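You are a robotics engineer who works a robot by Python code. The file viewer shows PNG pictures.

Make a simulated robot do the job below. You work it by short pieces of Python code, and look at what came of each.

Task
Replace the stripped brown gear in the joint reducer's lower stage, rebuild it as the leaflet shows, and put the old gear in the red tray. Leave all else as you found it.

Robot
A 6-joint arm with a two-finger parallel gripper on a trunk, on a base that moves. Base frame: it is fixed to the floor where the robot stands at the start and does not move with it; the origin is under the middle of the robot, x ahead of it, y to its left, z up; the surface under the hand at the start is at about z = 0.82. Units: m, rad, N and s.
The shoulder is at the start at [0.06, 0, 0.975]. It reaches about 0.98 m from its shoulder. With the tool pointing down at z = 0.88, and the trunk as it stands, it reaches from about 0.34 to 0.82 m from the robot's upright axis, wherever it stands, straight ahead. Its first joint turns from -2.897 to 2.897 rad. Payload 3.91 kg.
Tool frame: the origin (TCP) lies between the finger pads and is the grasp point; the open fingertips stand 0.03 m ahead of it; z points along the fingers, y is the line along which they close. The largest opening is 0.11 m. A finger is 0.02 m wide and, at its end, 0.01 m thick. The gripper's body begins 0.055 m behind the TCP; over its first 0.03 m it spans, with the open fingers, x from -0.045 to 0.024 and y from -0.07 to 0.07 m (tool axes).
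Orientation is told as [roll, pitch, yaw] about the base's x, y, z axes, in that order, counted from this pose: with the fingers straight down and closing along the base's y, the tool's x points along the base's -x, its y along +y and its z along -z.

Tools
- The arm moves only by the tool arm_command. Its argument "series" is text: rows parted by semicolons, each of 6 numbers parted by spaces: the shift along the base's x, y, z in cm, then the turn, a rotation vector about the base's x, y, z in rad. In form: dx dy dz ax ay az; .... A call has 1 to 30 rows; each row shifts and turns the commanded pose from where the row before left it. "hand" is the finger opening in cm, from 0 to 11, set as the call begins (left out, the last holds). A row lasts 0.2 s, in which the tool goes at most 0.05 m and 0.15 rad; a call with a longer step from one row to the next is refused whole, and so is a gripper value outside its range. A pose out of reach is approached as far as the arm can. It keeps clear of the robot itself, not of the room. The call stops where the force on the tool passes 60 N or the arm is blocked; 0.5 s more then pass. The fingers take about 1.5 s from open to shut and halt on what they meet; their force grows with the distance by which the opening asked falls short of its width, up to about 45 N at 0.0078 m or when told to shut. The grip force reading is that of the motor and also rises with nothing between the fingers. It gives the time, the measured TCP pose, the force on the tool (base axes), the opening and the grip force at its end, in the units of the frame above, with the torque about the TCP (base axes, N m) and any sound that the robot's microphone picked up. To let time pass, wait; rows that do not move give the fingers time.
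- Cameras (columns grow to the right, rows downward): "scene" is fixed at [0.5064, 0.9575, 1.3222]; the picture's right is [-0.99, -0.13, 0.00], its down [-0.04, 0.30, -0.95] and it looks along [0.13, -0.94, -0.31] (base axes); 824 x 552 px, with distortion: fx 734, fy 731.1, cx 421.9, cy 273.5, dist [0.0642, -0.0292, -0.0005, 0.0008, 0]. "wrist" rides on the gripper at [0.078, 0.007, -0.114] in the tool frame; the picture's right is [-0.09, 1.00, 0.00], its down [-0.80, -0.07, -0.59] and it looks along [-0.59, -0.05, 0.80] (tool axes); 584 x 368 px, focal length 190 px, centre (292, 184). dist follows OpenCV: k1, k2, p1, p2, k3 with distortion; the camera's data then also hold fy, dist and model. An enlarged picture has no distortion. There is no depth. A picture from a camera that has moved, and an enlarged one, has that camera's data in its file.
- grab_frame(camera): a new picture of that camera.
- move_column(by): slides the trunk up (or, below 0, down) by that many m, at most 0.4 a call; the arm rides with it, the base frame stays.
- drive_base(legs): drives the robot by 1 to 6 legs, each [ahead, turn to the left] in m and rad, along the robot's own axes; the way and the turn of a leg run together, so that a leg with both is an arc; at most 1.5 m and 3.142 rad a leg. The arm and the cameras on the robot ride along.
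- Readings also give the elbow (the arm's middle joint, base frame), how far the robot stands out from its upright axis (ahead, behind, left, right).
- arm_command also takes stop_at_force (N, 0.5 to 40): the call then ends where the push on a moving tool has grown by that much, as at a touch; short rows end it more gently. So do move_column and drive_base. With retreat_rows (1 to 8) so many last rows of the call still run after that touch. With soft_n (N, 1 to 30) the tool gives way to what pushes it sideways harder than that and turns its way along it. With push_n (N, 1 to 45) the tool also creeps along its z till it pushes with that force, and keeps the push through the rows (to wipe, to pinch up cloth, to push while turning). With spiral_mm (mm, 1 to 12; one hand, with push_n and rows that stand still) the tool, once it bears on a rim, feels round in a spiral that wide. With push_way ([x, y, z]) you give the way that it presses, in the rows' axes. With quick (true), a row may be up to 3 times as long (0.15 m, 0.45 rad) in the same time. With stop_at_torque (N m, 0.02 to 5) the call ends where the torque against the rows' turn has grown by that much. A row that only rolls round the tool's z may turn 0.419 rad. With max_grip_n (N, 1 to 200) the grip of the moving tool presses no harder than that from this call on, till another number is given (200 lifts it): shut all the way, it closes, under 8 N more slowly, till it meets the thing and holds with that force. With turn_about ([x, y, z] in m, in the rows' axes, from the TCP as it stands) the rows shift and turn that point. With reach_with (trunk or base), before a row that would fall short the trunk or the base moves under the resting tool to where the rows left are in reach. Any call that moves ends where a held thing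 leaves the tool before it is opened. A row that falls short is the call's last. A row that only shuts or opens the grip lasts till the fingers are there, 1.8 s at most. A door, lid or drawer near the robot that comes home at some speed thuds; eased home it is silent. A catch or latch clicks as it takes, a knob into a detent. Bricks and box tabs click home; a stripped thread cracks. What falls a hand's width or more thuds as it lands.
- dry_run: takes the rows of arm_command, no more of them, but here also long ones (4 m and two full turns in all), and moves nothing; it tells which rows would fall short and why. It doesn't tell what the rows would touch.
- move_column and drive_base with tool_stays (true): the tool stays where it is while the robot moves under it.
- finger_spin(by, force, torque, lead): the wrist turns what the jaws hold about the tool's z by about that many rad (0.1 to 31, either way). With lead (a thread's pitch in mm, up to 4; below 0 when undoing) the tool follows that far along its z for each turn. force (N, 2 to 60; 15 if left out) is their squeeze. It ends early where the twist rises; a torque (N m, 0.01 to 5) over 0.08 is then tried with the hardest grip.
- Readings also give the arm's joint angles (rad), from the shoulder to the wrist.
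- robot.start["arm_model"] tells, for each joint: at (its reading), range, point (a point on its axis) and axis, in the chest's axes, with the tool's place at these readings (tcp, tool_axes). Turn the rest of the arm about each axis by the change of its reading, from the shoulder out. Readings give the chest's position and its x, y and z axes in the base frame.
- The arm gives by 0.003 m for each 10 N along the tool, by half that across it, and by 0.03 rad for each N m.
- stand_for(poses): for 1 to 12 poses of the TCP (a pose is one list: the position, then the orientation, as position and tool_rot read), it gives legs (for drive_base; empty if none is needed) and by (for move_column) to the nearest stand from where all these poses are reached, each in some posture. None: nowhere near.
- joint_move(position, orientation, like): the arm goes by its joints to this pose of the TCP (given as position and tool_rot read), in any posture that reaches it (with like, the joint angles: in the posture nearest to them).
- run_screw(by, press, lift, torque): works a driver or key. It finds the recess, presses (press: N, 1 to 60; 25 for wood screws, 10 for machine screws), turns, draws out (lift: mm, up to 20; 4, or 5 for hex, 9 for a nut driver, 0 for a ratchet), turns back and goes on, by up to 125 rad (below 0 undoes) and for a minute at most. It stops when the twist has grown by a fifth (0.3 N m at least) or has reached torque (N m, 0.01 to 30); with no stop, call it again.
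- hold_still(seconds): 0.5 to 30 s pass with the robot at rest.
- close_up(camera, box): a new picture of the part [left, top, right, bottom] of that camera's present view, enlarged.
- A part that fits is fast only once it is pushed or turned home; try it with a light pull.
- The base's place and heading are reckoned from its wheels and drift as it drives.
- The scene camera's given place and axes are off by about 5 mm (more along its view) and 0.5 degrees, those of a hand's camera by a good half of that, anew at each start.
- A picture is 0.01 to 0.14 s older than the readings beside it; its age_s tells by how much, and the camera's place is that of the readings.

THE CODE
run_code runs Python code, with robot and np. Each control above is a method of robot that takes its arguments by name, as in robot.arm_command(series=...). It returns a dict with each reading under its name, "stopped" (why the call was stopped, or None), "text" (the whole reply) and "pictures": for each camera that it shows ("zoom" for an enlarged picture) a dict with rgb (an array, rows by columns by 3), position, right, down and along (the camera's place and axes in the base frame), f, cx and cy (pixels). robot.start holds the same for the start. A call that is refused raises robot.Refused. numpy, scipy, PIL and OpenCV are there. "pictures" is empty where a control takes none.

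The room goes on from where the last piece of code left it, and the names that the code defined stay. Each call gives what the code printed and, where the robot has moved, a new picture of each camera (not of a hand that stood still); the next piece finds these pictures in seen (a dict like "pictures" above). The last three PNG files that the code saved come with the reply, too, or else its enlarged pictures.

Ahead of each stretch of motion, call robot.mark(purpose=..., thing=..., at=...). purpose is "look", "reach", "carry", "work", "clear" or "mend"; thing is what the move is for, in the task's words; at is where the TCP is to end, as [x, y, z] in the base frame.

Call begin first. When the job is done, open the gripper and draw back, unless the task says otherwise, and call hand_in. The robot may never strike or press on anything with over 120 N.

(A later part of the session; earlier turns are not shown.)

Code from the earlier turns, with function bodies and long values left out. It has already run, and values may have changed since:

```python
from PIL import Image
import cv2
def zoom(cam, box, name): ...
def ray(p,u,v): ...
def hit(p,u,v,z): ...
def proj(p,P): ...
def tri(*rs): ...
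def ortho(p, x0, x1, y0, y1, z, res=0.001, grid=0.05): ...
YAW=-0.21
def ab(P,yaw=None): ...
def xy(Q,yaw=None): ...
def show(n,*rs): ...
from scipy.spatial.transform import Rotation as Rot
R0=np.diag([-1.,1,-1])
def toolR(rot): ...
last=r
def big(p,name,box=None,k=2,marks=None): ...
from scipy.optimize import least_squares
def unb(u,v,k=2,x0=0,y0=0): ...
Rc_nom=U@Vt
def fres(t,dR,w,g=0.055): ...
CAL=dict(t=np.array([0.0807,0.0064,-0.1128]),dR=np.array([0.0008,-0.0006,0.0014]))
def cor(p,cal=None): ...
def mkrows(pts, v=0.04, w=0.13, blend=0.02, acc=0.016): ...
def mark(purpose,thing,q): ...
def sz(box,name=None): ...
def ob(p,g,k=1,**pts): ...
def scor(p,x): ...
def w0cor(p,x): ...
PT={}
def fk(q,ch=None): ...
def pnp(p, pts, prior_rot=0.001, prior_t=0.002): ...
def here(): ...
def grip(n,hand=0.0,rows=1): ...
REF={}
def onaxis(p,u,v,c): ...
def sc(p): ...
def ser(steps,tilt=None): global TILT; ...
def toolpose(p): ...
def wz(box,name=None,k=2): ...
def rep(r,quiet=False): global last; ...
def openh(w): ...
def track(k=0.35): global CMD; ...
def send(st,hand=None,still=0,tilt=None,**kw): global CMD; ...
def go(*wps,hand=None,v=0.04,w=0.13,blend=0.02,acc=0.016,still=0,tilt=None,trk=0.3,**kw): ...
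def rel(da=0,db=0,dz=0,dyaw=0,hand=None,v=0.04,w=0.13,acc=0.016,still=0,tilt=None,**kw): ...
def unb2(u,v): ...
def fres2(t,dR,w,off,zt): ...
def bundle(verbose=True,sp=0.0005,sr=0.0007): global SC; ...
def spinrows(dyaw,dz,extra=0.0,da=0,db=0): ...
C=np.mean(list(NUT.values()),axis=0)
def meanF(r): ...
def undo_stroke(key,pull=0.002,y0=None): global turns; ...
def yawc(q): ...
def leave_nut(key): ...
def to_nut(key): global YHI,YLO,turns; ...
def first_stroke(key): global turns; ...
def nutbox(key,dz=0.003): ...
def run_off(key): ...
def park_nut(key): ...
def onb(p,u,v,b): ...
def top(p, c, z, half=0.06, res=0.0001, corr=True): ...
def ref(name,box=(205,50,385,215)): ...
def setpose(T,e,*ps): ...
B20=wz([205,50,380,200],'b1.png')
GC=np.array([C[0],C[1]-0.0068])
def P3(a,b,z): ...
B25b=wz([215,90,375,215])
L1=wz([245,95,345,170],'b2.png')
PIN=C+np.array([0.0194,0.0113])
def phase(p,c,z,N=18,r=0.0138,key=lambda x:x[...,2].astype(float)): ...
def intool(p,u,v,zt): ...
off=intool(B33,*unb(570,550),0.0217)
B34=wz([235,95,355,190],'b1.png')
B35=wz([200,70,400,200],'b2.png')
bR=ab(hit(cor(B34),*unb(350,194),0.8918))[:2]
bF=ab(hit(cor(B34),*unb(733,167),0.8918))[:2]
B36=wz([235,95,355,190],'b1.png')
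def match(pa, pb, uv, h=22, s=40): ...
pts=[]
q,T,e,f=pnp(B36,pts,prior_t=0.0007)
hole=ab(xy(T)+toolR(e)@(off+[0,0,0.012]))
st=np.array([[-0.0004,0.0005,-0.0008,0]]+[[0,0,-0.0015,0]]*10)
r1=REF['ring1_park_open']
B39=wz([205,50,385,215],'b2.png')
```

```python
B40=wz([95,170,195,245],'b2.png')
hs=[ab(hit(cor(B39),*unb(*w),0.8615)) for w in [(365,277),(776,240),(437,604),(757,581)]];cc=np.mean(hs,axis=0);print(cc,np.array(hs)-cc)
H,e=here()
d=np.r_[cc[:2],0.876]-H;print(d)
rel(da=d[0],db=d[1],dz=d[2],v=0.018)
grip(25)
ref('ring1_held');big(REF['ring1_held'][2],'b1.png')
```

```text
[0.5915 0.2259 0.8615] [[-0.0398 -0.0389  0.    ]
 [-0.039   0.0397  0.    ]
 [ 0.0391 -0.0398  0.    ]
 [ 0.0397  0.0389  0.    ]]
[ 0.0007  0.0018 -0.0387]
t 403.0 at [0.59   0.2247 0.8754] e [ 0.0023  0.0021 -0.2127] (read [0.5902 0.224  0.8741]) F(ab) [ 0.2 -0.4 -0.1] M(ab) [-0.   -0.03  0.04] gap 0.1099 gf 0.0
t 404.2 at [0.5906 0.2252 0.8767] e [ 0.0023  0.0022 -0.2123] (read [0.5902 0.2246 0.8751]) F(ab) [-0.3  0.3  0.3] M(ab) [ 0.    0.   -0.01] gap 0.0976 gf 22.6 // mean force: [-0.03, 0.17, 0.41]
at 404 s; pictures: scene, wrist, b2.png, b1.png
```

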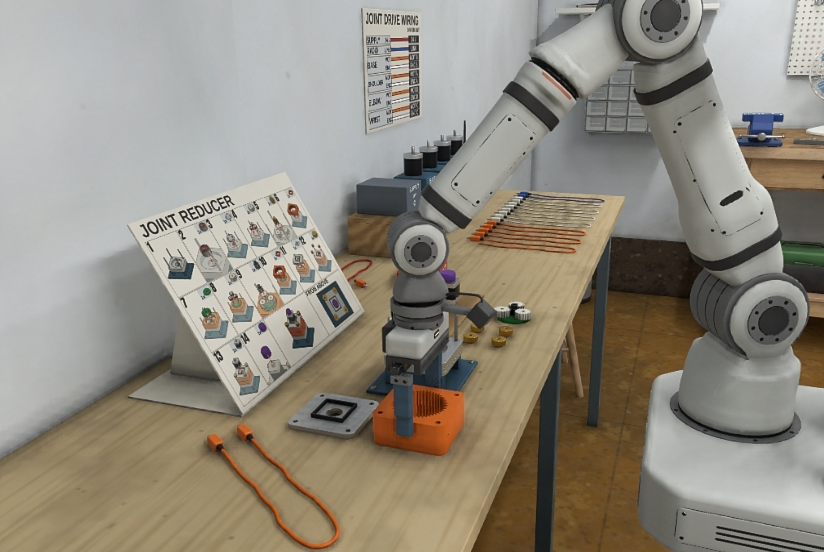

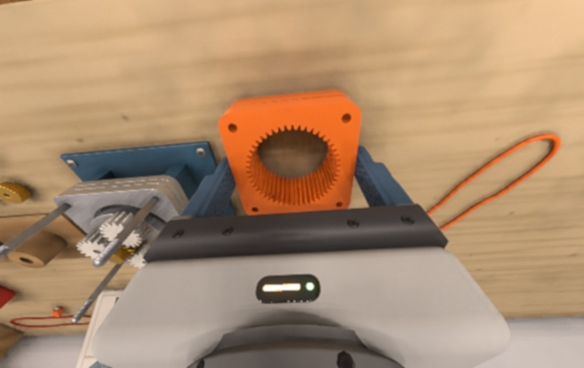

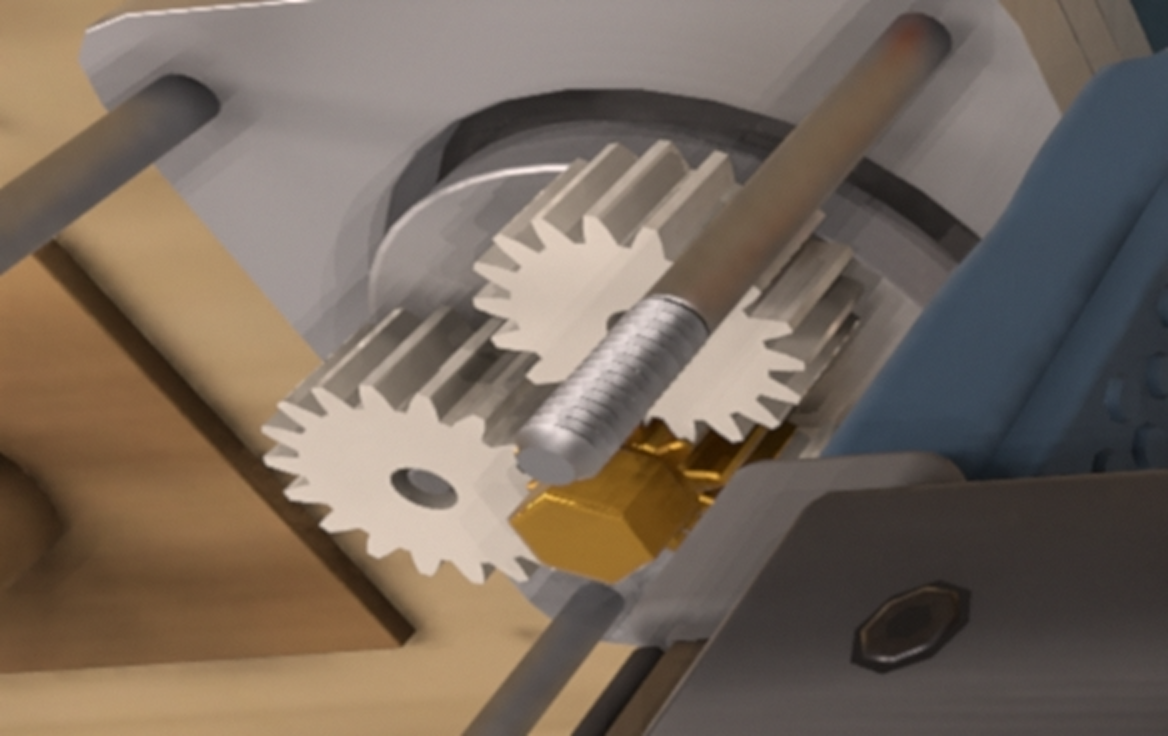

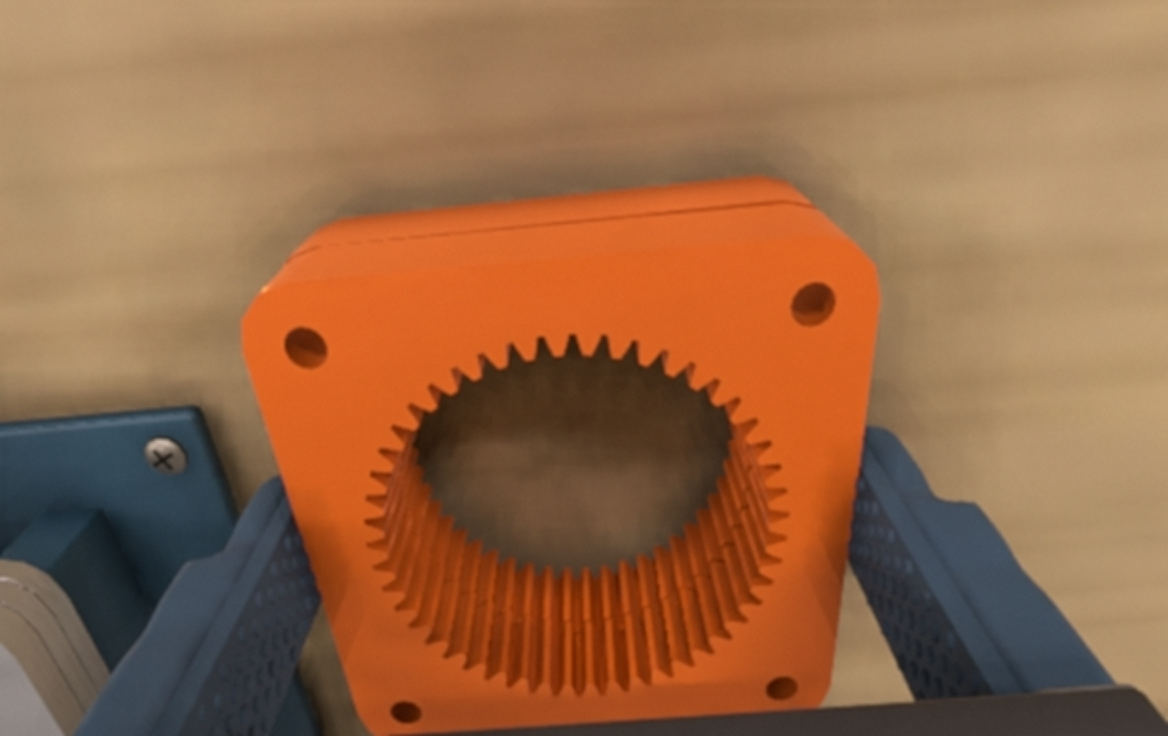

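```python
def patch(p,P,half=0.006,res=0.0001):
    Q=ab(P);im,f_,g_=top(p,Q[:2],Q[2],half=half,res=res);return cv2.cvtColor(im,cv2.COLOR_RGB2GRAY).astype(np.float32),f_
TPL={}
for k,(p,uv) in dict(sFR=(B20,unb(303,134)),sFL=(B20,unb(843,75)),sBR=(B35,unb(127,343))).items():
    TPL[k]=patch(p,hit(cor(p),*uv,PT[k][2]),0.0045)[0]
def findscrew(p,k):
    im,f_=patch(p,PT[k],0.0095);m=cv2.matchTemplate(im,TPL[k],cv2.TM_CCOEFF_NORMED);j,i=np.unravel_index(m.argmax(),m.shape)
    n=TPL[k].shape[0];Q=f_(i+(n-1)/2,j+(n-1)/2)
    return proj(cor(p),xy(np.r_[Q,PT[k][2]])),m.max()
def locate(p,keys=('sFR','sFL'),extra=[]):
    pts=list(extra);scs=[]
    for k in keys:
        uv,s_=findscrew(p,k);scs.append(round(float(s_),2))
        if s_>0.6: pts.append((PT[k],uv))
    q,T,e,f=pnp(p,pts,prior_rot=0.0007,prior_t=0.0007)
    print('locate',T,e,'vs',ab(toolpose(p)[0]),scs,np.abs(f).max().round(1));setpose(T,e,p);return T,e
def camT(p):
    Rc=Rc_nom@Rot.from_rotvec(CAL['dR']).as_matrix()
    q=dict(p);q.update(position=CAL['t'],right=Rc[:,0],down=Rc[:,1],along=Rc[:,2]);return q
def holes(p,zt,ch=0):
    q=camT(p);out=[]
    g=cv2.resize(p['rgb'][...,ch],None,fx=4,fy=4,interpolation=cv2.INTER_CUBIC).astype(float)
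    for sx,sy in[(1,-1),(1,1),(-1,-1),(-1,1)]:
        uv=(proj(q,[sx*0.0391,sy*0.0391,zt])+.5)*4-.5;u0,v0=np.round(uv).astype(int);h=60 if sx>0 else 42
        w=g[max(v0-h,0):v0+h,u0-h:u0+h];bg=np.percentile(w,75);lo=np.percentile(w,8)
        m=(w<bg-0.35*(bg-lo)).astype(np.uint8)
        cs,_=cv2.findContours(m,cv2.RETR_EXTERNAL,cv2.CHAIN_APPROX_NONE)
        cs=[c for c in cs if cv2.contourArea(c)>500];c=min(cs,key=lambda c:np.linalg.norm(c[:,0].mean(0)-h))
        hull=cv2.convexHull(c);M=cv2.moments(hull)
        out.append(((np.array([M['m10']/M['m00']+u0-h,M['m01']/M['m00']+max(v0-h,0)])+.5)/4-.5,(sx,sy)))
    def f(x):
        R=Rot.from_rotvec(x[3:]).as_matrix()
        return np.r_[np.concatenate([(proj(q,x[:3]+R@[sx*0.0391,sy*0.0391,0])-uv)/0.4 for uv,(sx,sy) in out]),x[3:5]/0.004]
    s=least_squares(f,[0,0,zt,0,0,0],x_scale=0.001)
    return s.x,np.abs(s.fun).max().round(1),[(uv*2).round() for uv,_ in out]
def part_world(p,x,thick):
    T,R=toolpose(p);Rp=R@Rot.from_rotvec(x[3:]).as_matrix()
    Pb=ab(T+R@x[:3]+Rp@[0,0,thick]);e=Rot.from_matrix(Rp@R0.T).as_euler('xyz');return Pb,e
for n,zt,th in [('ring2_up',0.015,0.021),('ring2_top',0.015,0.021),('ring1_top',0.015,0.021),('cover_up',0.025,0.0075)]:
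    p=REF[n][2];locate(p);x,er,uv=holes(p,zt);Pb,e=part_world(p,x,th);print(n,x,er,Pb[:2]-C,Pb[2],e)
print(holes(REF['ring1_held'][2],0.015))
mark('carry','lower ring gear',(*C,0.9075))
go((None,None,0.995),(*C,0.995,YAW),(*C,0.971),blend=0.02,v=0.035,acc=0.012,trk=0.5)
def check(zt,th,name='b1.png'):
    p=wz([205,50,385,215],name);locate(p);x,er,uv=holes(p,zt);Pb,e=part_world(p,x,th);print('in hand',x,er,'| bottom centre off',(Pb[:2]-C)*1000,'z',Pb[2].round(4),'e',e-[0,0,YAW]);return Pb,e
Pb,e=check(0.015,0.021)
S32=sz([378,280,470,345],'s1.png')
```

```text
locate [0.6395 0.0719 0.9603] [-0.0013  0.0023 -0.2149] vs [0.6388 0.0714 0.9603] [1.0, 0.99] 1.1
ring2_up [-0.0001 -0.0001  0.0145  0.0002 -0.0016 -0.0035] 0.4 [ 0.0002 -0.0001] 0.9248457010547476 [-0.0016  0.0007 -0.2114]
locate [0.6388 0.0718 0.9712] [-0.0017  0.0012 -0.2139] vs [0.6384 0.0713 0.9712] [0.99, 1.0] 0.8
ring2_top [-0.0001 -0.0001  0.0145  0.0003 -0.0013 -0.0034] 0.3 [-0.0004 -0.0002] 0.9357551544858261 [-0.0019 -0.0001 -0.2105]
locate [0.6386 0.0723 0.97  ] [ 0.0021  0.001  -0.206 ] vs [0.6385 0.0728 0.9702] [0.99, 0.99] 0.6
ring1_top [ 0.0001 -0.0001  0.0135  0.0014 -0.0021  0.0042] 0.5 [-0.0008  0.0005] 0.9354949952656845 [ 0.0007 -0.0011 -0.2101]
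locate [0.6401 0.0723 0.9591] [-0.0004  0.0021 -0.2068] vs [0.6394 0.073  0.9591] [0.99, 0.99] 1.1
cover_up [ 0.0005 -0.0002  0.0242 -0.0003  0.0002  0.0039] 0.1 [0.0002 0.0004] 0.927446473479069 [-0.0001  0.0022 -0.2107]
(array([-0.0001, -0.0001,  0.0142,  0.0003, -0.0016,  0.0051]), np.float64(0.4), [array([305., 347.]), array([812., 303.]), array([405., 711.]), array([781., 688.])])
t 406.9 at [0.638  0.0703 0.9717] e [ 0.0012  0.0013 -0.2131] (read [0.6381 0.0702 0.9704]) F(ab) [ 0.3 -0.3 -1.9] M(ab) [ 0.03  0.03 -0.02] gap 0.0976 gf 22.7
locate [0.6382 0.0708 0.9717] [ 0.0013  0.0013 -0.2131] vs [0.638  0.0703 0.9717] [0.99, 1.0] 0.6
in hand [-0.0001 -0.0001  0.0142  0.0012 -0.0018  0.0047] 0.4 | bottom centre off [-1.0661 -1.0866] z 0.9366 e [ 0.0001 -0.0005 -0.0079]
at 407 s; pictures: scene, wrist, b1.png, s1.png
```

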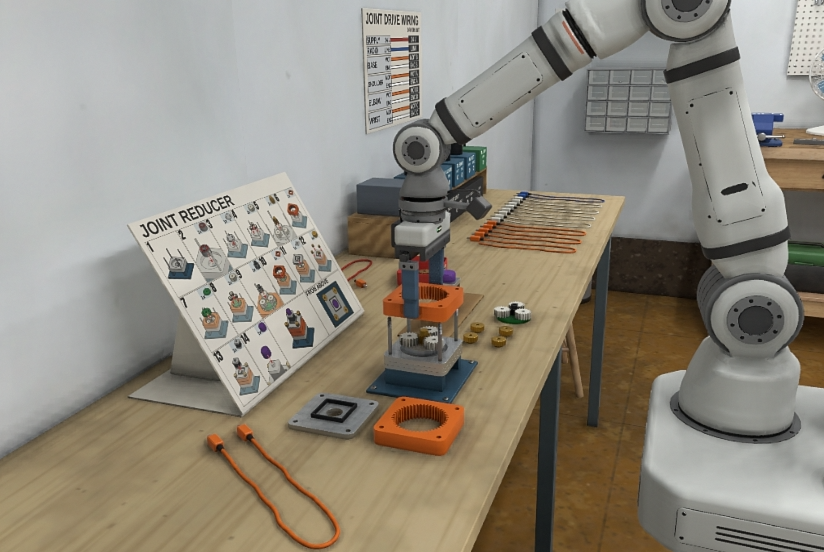

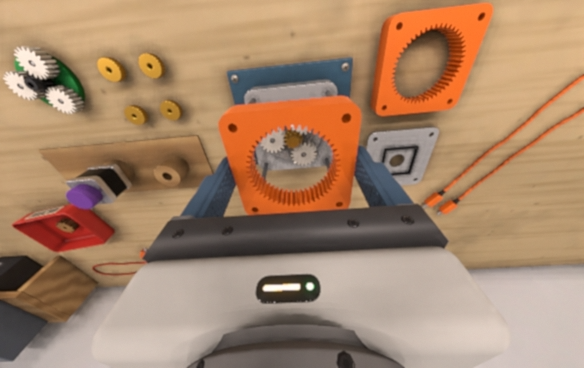

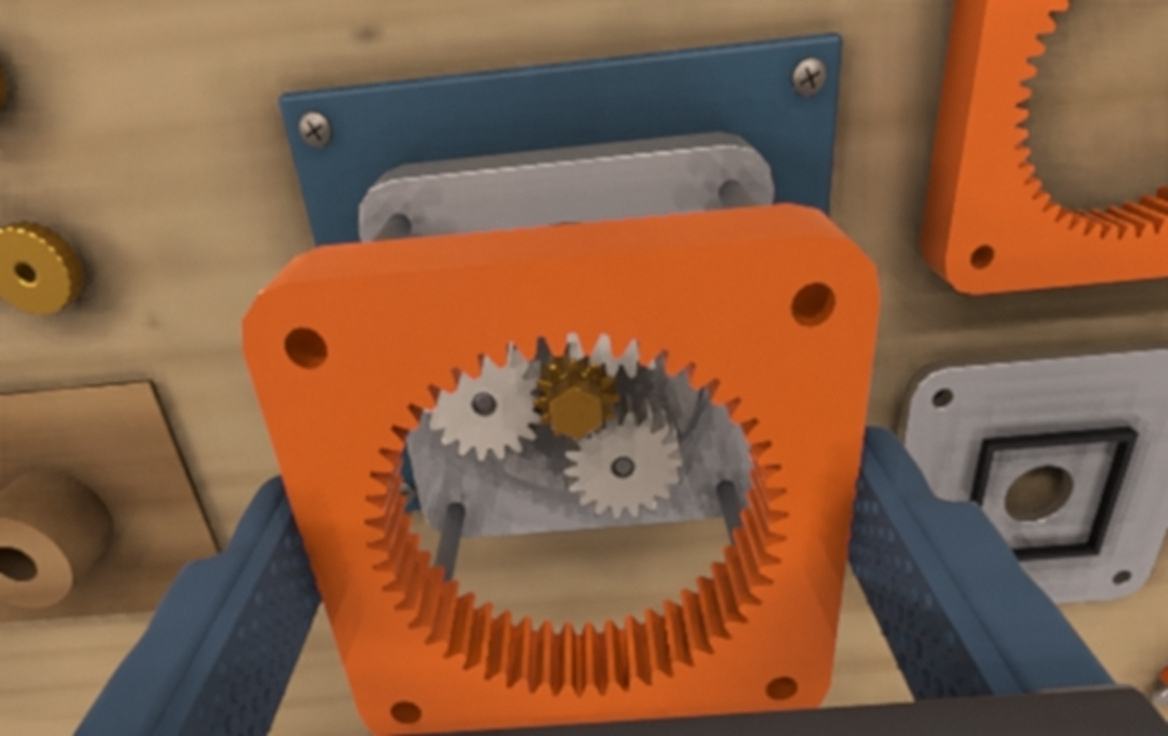

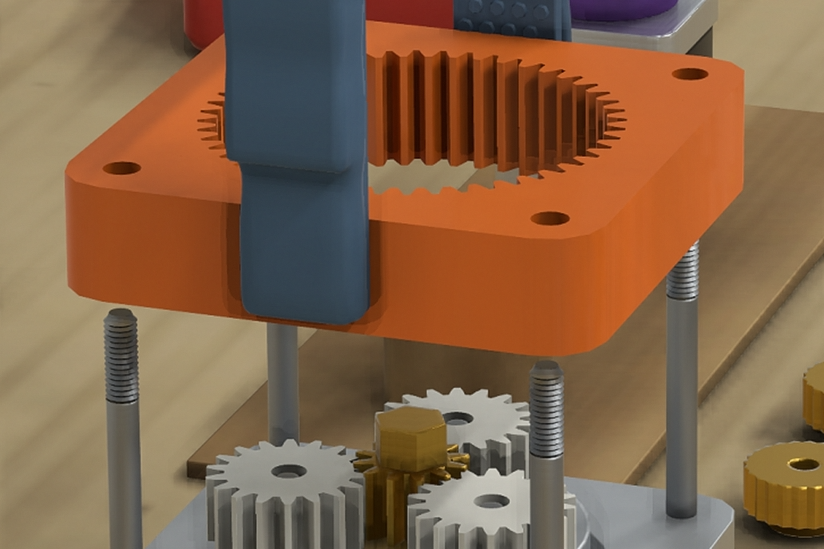

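```python
st=np.array([[0.0009,0.0008,-0.001,0.006],[0,0,-0.001,0]]+[[0,0,-0.002,0]]*7)
send(st,stop_at_force=6)
Pb,e=check(0.015,0.021)
```

```text
t 409.0 at [0.6391 0.071  0.9553] e [ 0.001   0.0017 -0.2054] (read [0.6377 0.0715 0.9548]) F(ab) [-1.1  0.4 -0.4] M(ab) [0.01 0.01 0.02] gap 0.0976 gf 21.8
locate [0.6393 0.0716 0.9552] [ 0.0011  0.0017 -0.2054] vs [0.6391 0.071  0.9553] [1.0, 0.99] 0.9
in hand [-0.0001 -0.0001  0.0142  0.0015 -0.0027  0.0047] 0.7 | bottom centre off [ 0.1284 -0.2559] z 0.92 e [-0.0004 -0.0011 -0.0002]
at 409 s; pictures: scene, wrist, b1.png
```

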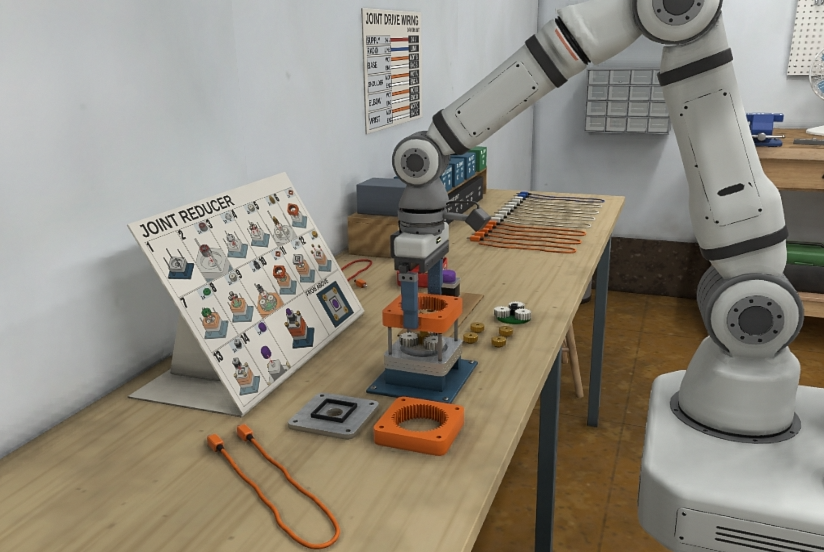

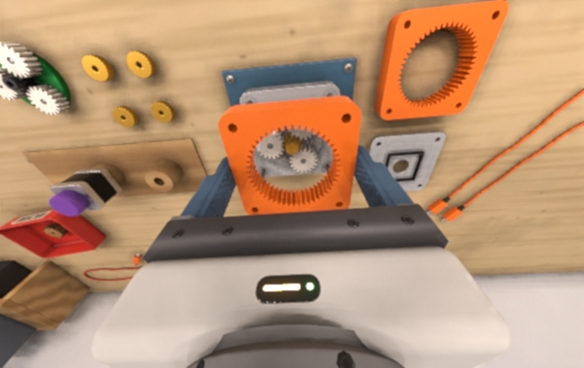

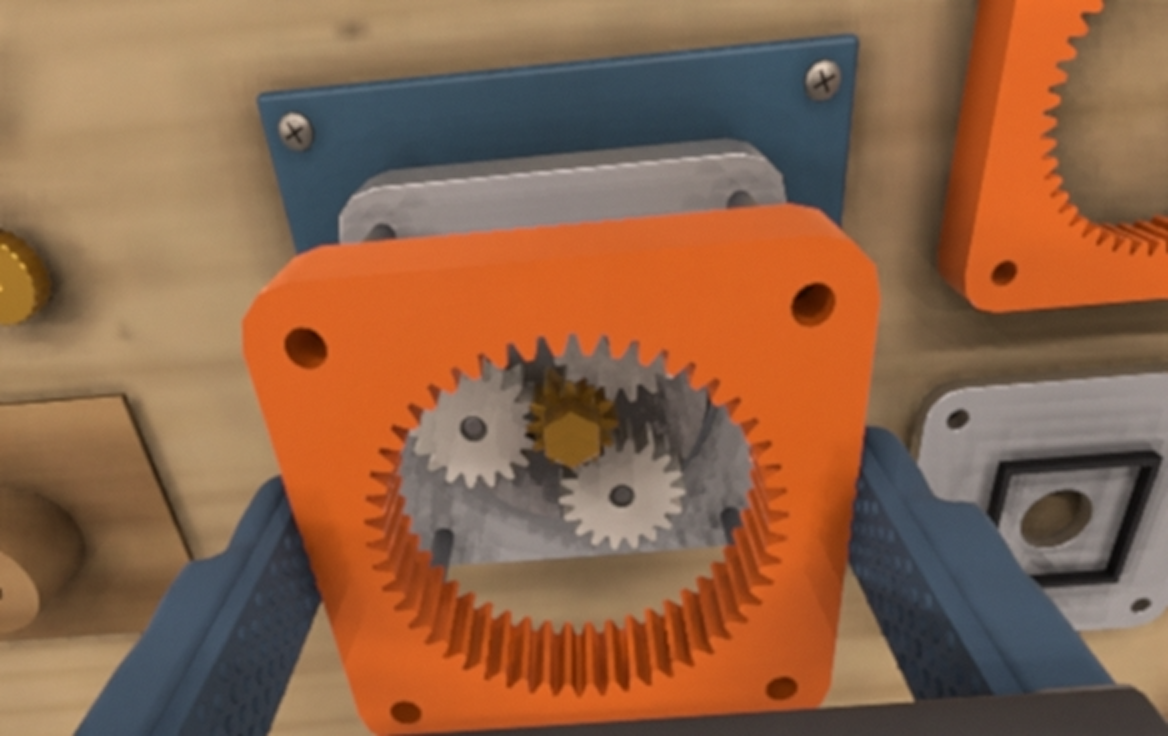

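```python
st=np.array([[0,0,-0.005,0]]*5+[[0,0,-0.0025,0]]*7+[[0,0,-0.0015,0]]*7)
send(st,stop_at_force=6)
p=wz([205,50,385,215],'b1.png');locate(p)
S33=sz([378,305,470,375],'s1.png')
```

```text
t 413.2 at [0.6393 0.0715 0.9075] e [ 0.0021  0.0011 -0.2047] (read [0.6388 0.07   0.907 ]) F(ab) [-0.8 -0.1  1.3] M(ab) [-0.11  0.09  0.01] gap 0.0976 gf 22.1 STOP: stopped in row 19: the force on the tool changed by as much as was asked; the commanded pose now lies on the r
locate [0.6393 0.0715 0.9073] [ 0.0021  0.0011 -0.2048] vs [0.6393 0.0715 0.9075] [0.99, 0.99] 0.5
at 413 s; pictures: scene, wrist, b1.png, s1.png
```

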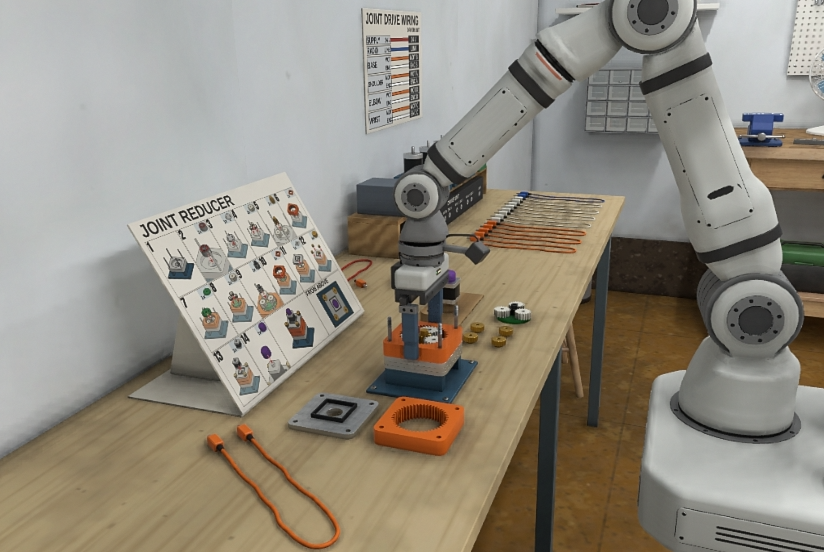

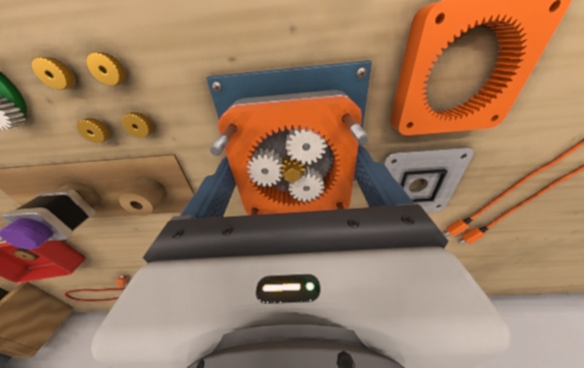

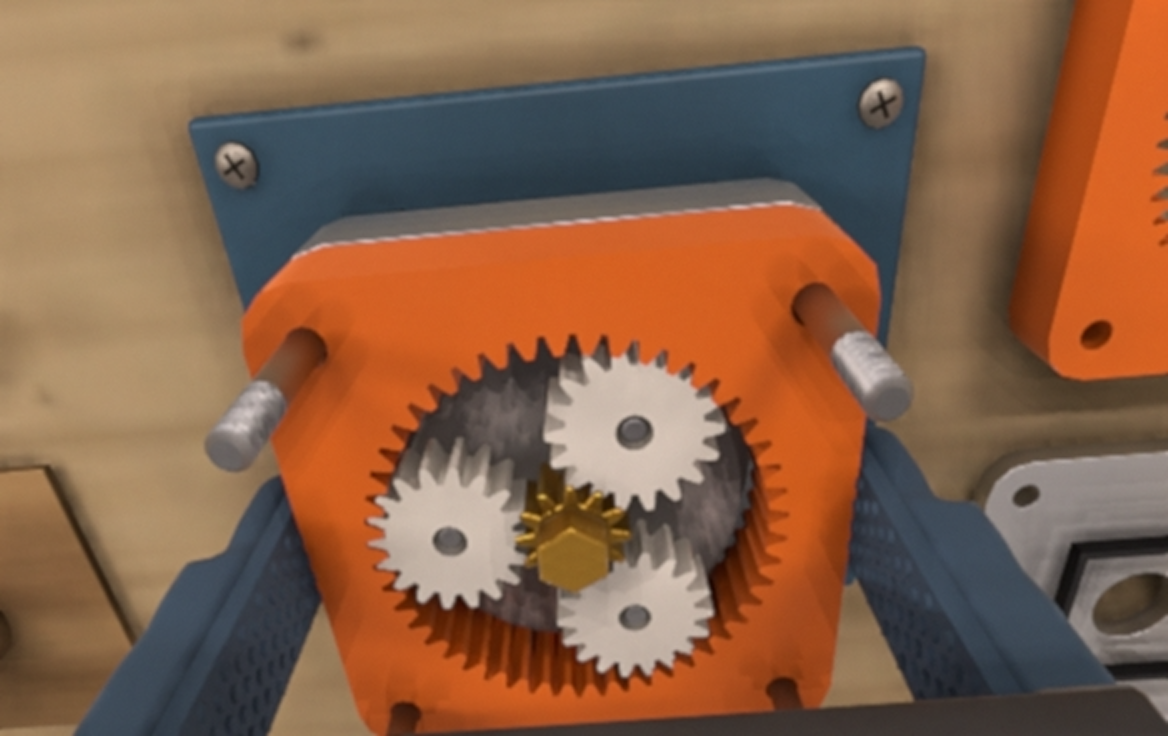

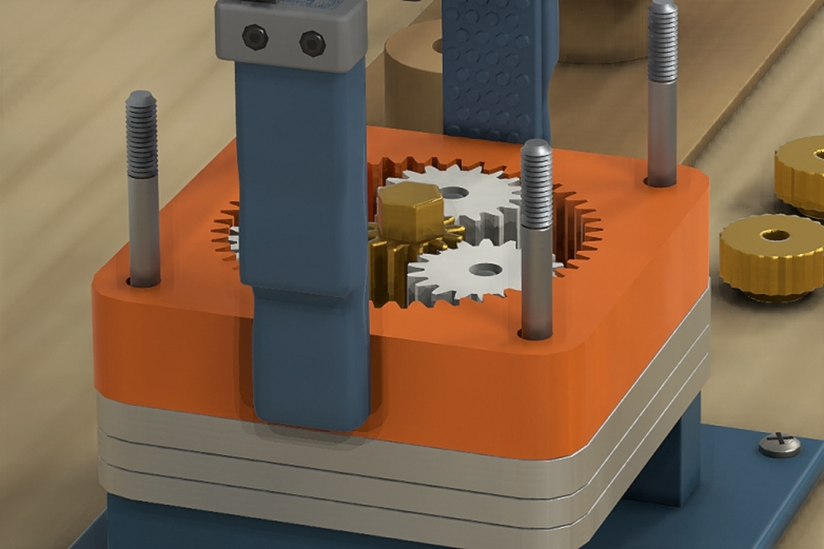

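```python
mark('clear','lower ring gear',(*C,0.97))
openh(0.11)
L2=wz([250,130,335,210],'b1.png');pp=wz([205,50,385,215]);T,e=locate(pp);setpose(T,e,L2)
im,f_,g_=top(L2,C,0.9003,half=0.02,res=0.00005);Image.fromarray(im).save('o1.png')
im2,f2_,g_=top(L1,C,0.9003,half=0.02,res=0.00005);Image.fromarray(np.hstack([im[200:600,200:600],im2[200:600,200:600]])).resize((1200,600),Image.BICUBIC).save('o1.png')
rc=REF['car_park_open'];print(rc[0],rc[3])
mark('reach','green carrier',(*rc[0][0][:2],0.8515))
go((None,None,0.975),v=0.03,trk=0)
go((None,None,0.99,YAW+0.05),(0.5655,-0.2258,0.97,1.3),(0.5655,-0.2258,0.875,1.3575),hand=0.080,blend=0.03,w=0.148,trk=0.5)
B41=wz([215,90,375,215],'b2.png')
S34=sz([378,300,470,365],'s1.png')
```

```text
t 414.0 at [0.6403 0.0721 0.9072] e [ 0.0016  0.0023 -0.2043] (read [0.6405 0.0721 0.9058]) F(ab) [0.7 1.  0.1] M(ab) [-0.01 -0.    0.02] gap 0.1099 gf 0.1 // mean force: [-0.33, -0.11, 0.26]
locate [0.6405 0.072  0.907 ] [ 0.0016  0.0023 -0.2044] vs [0.6403 0.0721 0.9072] [0.99, 0.99] 0.5
(array([ 0.5658, -0.2258,  0.8505]), array([0.0004, 0.0017, 1.3556])) [ 0.565  -0.2255  0.851   1.3581]
t 415.4 at [0.6394 0.0731 0.9747] e [ 0.0023  0.0019 -0.2039] (read [0.6384 0.0725 0.9756]) F(ab) [-0.3  0.1  0.5] M(ab) [ 0.02 -0.01  0.01] gap 0.1099 gf 0.0
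t 418.7 at [ 0.5647 -0.225   0.8763] e [0.0035 0.0004 1.3594] (read [ 0.5638 -0.2252  0.8759]) F(ab) [-0.3  0.3  0.2] M(ab) [ 0.02  0.   -0.03] gap 0.0801 gf 0.1
at 419 s; pictures: scene, wrist, o1.png, b2.png, s1.png
```

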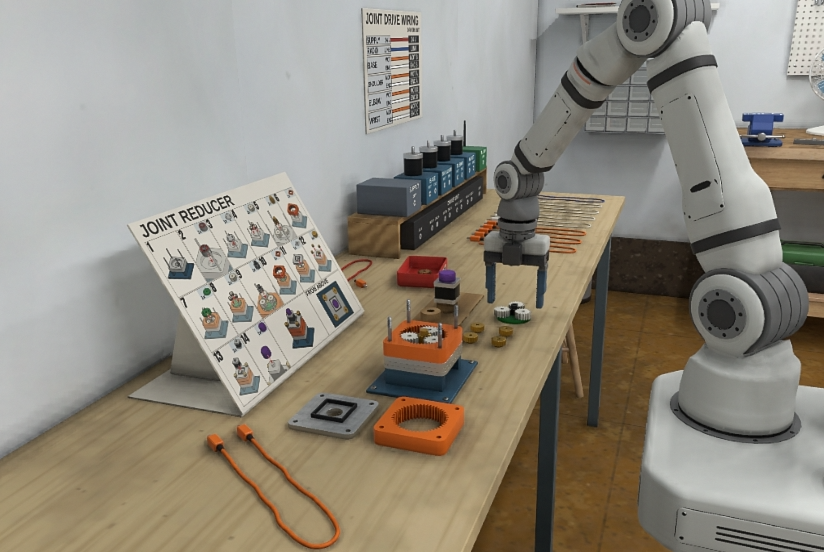

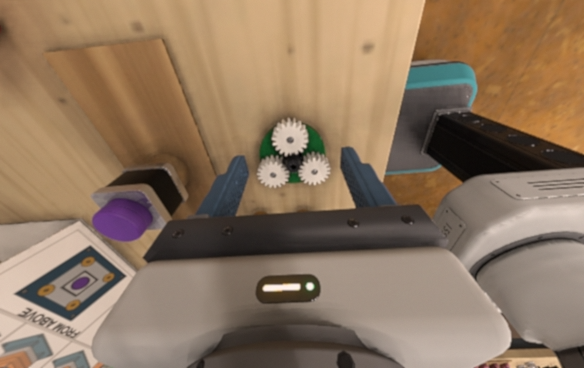

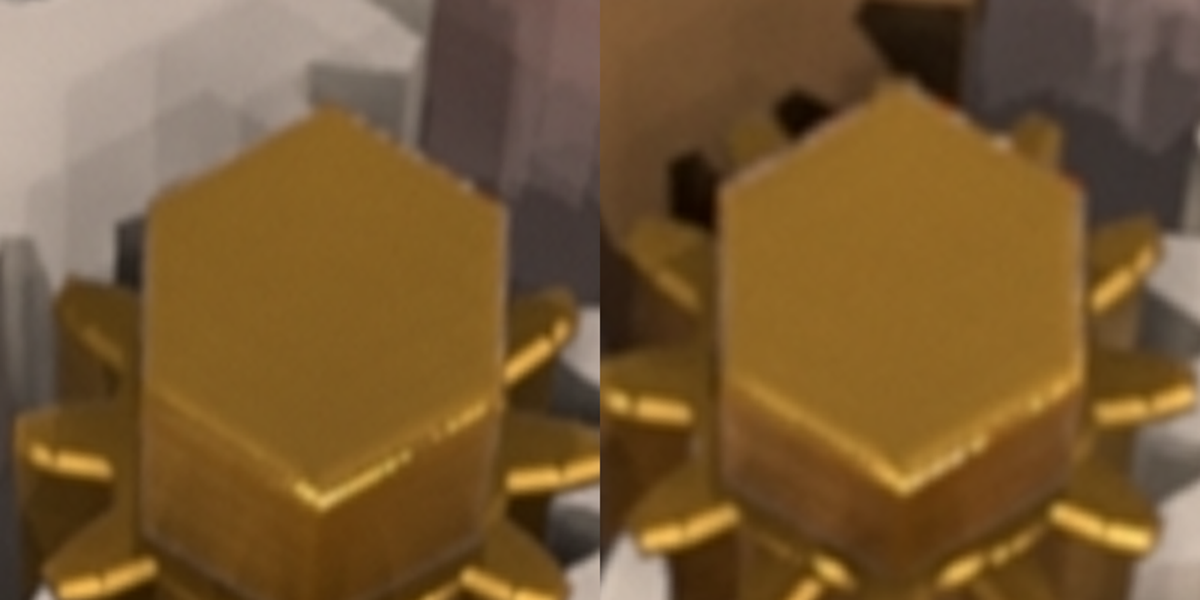

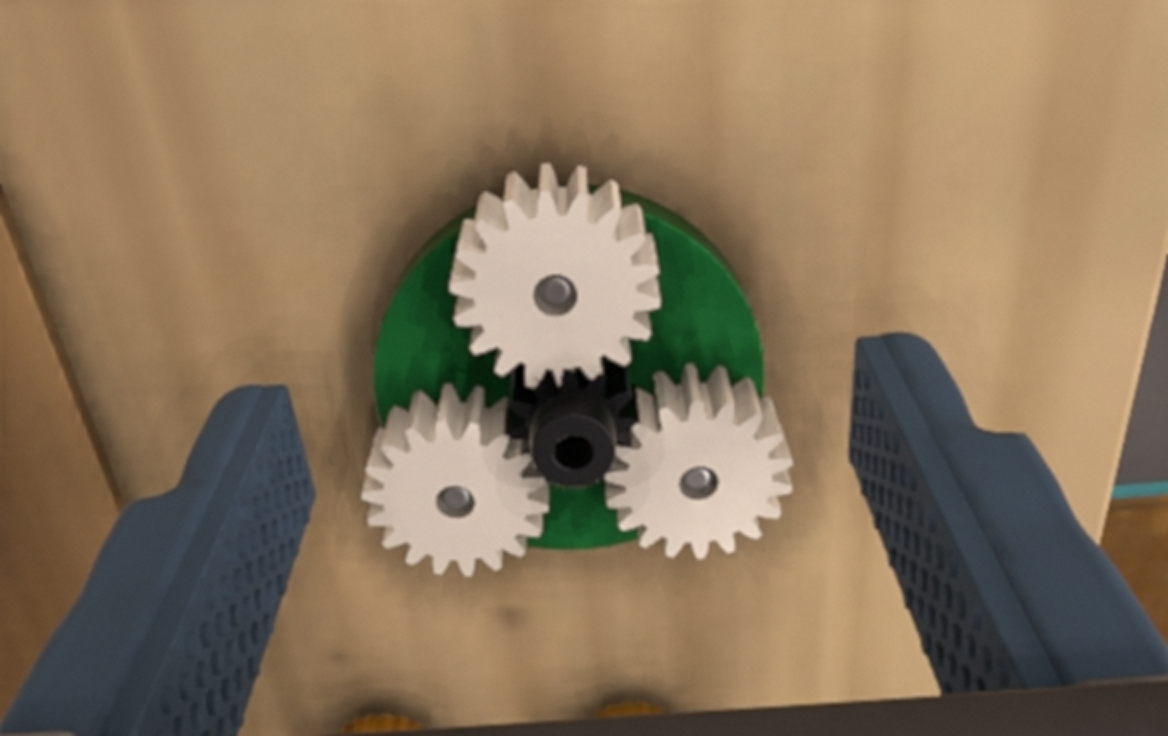

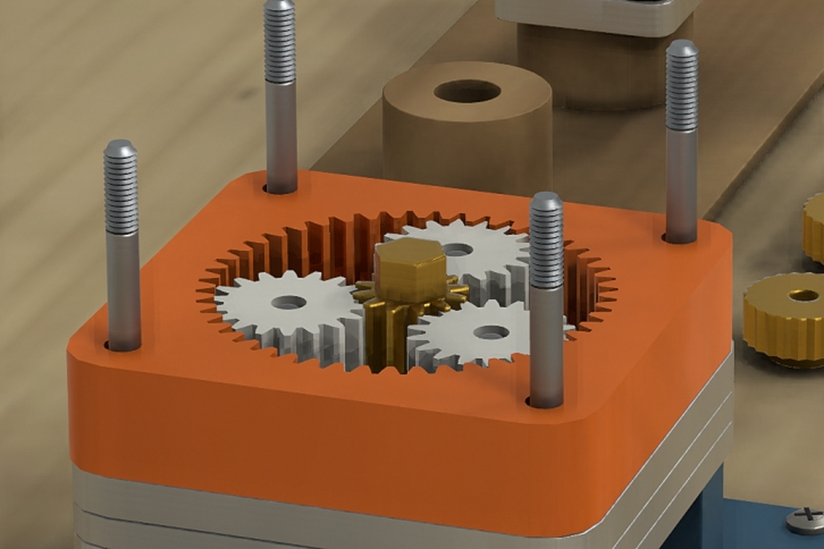

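```python
HEX=C+np.array([-0.0004,-0.0008]);HEXY=np.radians(-1.0)
zt=0.8198+(0.9128-0.893)
pl=[ab(hit(cor(B41),*unb(*w),zt)) for w in[(555,294),(455,501),(699,482)]];cc=np.mean(pl,axis=0);print(cc,np.array(pl)-cc)
H,e=here()
d=np.r_[cc[0],cc[1]-0.006,0.8535]-H;print(d)
rel(da=d[0],db=d[1],dz=d[2],dyaw=-0.002,v=0.008)
B42=wz([215,90,375,215],'b1.png')
print([np.round(match(B25b,B42,unb(*w),h=18,s=25)[0]-unb(*w),1) for w in[(561,383),(450,604),(722,583)]])
```

```text
[ 0.5656 -0.2194  0.8396] [[ 0.0001 -0.0227  0.    ]
 [ 0.0198  0.0113  0.    ]
 [-0.0199  0.0114  0.    ]]
[ 0.0009 -0.0005 -0.0228]
t 419.7 at [ 0.5665 -0.2255  0.8524] e [0.003  0.0005 1.36  ] (read [ 0.5665 -0.2265  0.8523]) F(ab) [-0.7 -0.7 -0.2] M(ab) [0.02 0.02 0.  ] gap 0.0801 gf 0.0
[array([ 2.7, -4.5]), array([ 2.3, -4.7]), array([ 1.4, -4.4])]
at 420 s; pictures: scene, wrist, b1.png
```

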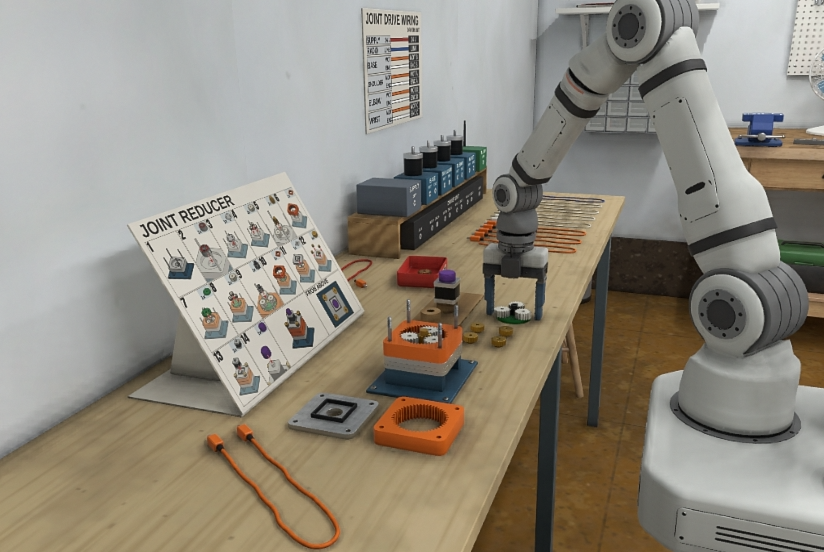

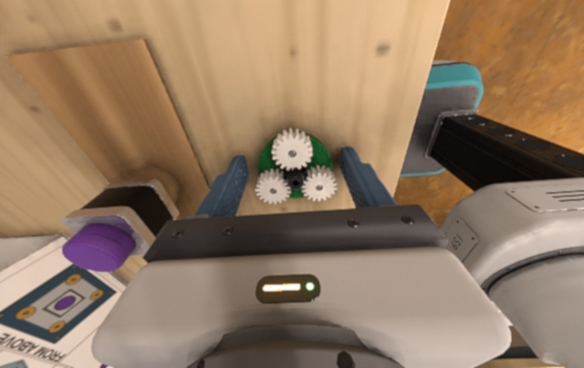

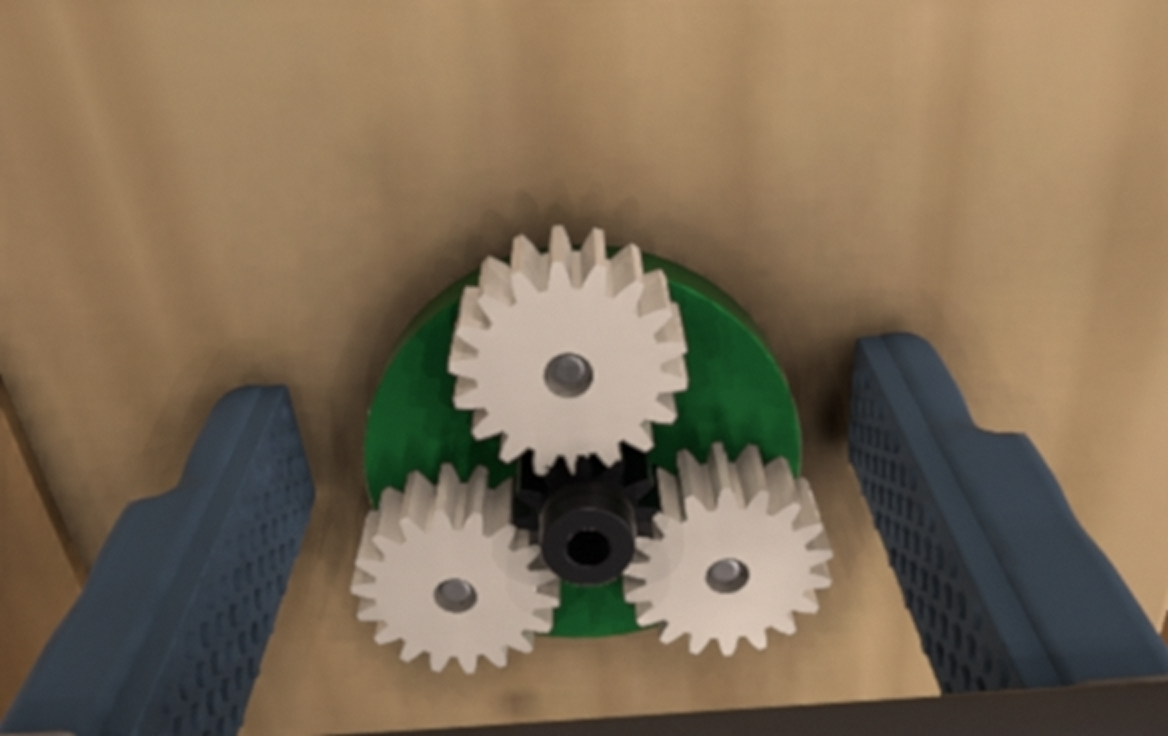

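```python
send(np.array([[-0.0004,0,-0.0008,0]]),hand=0.072)
grip(22)
B43=wz([215,90,375,215])
print([np.round(match(B25b,B43,unb(*w),h=18,s=25)[0]-unb(*w),1) for w in[(561,383),(450,604),(722,583)]])
assert 0.061<last['finger_gap']<0.066
zc=here()[0][2]-0.8198;print('carrier bottom below TCP',zc)
mark('carry','green carrier',(*GC,0.925))
rel(dz=0.012,v=0.005)
GH=np.array([HEX[0],HEX[1]-0.0058]);YH=1.3564+HEXY
go((None,None,0.98),(*GH,0.99,YH),(*GH,0.9003+zc+0.004),blend=0.025,v=0.03,acc=0.008,trk=0.5)
B44=wz([215,90,375,215],'b1.png')
B45=wz([205,50,385,215],'b2.png')
S35=sz([378,295,470,360],'s1.png')
```

```text
t 420.2 at [ 0.5665 -0.2253  0.8514] e [0.0027 0.0002 1.3589] (read [ 0.5664 -0.226   0.8512]) F(ab) [ 0.2 -0.6 -0.9] M(ab) [ 0.03 -0.03 -0.01] gap 0.0722 gf 0.0
t 421.0 at [ 0.5658 -0.2259  0.852 ] e [0.0031 0.0001 1.3586] (read [ 0.5651 -0.2254  0.8503]) F(ab) [-0.6  0.3 -0.1] M(ab) [-0.01 -0.    0.06] gap 0.0633 gf 20.1 // mean force: [-0.12, -0.01, 0.15]
[array([-0.1, -1.7]), array([-0.3, -1.9]), array([-1. , -1.6])]
carrier bottom below TCP 0.03221623540853136
t 422.0 at [ 0.5665 -0.2257  0.8644] e [0.0019 0.0002 1.3588] (read [ 0.5659 -0.2262  0.8623]) F(ab) [ 0.3  0.4 -1.3] M(ab) [-0.04  0.01  0.06] gap 0.0632 gf 20.5
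t 426.0 at [0.6388 0.0643 0.9351] e [0.0009 0.0016 1.3422] (read [0.638  0.0633 0.9345]) F(ab) [-1.2  0.  -1.7] M(ab) [ 0.04 -0.02 -0.01] gap 0.0632 gf 20.4
at 426 s; pictures: scene, wrist, b1.png, b2.png, s1.png
```

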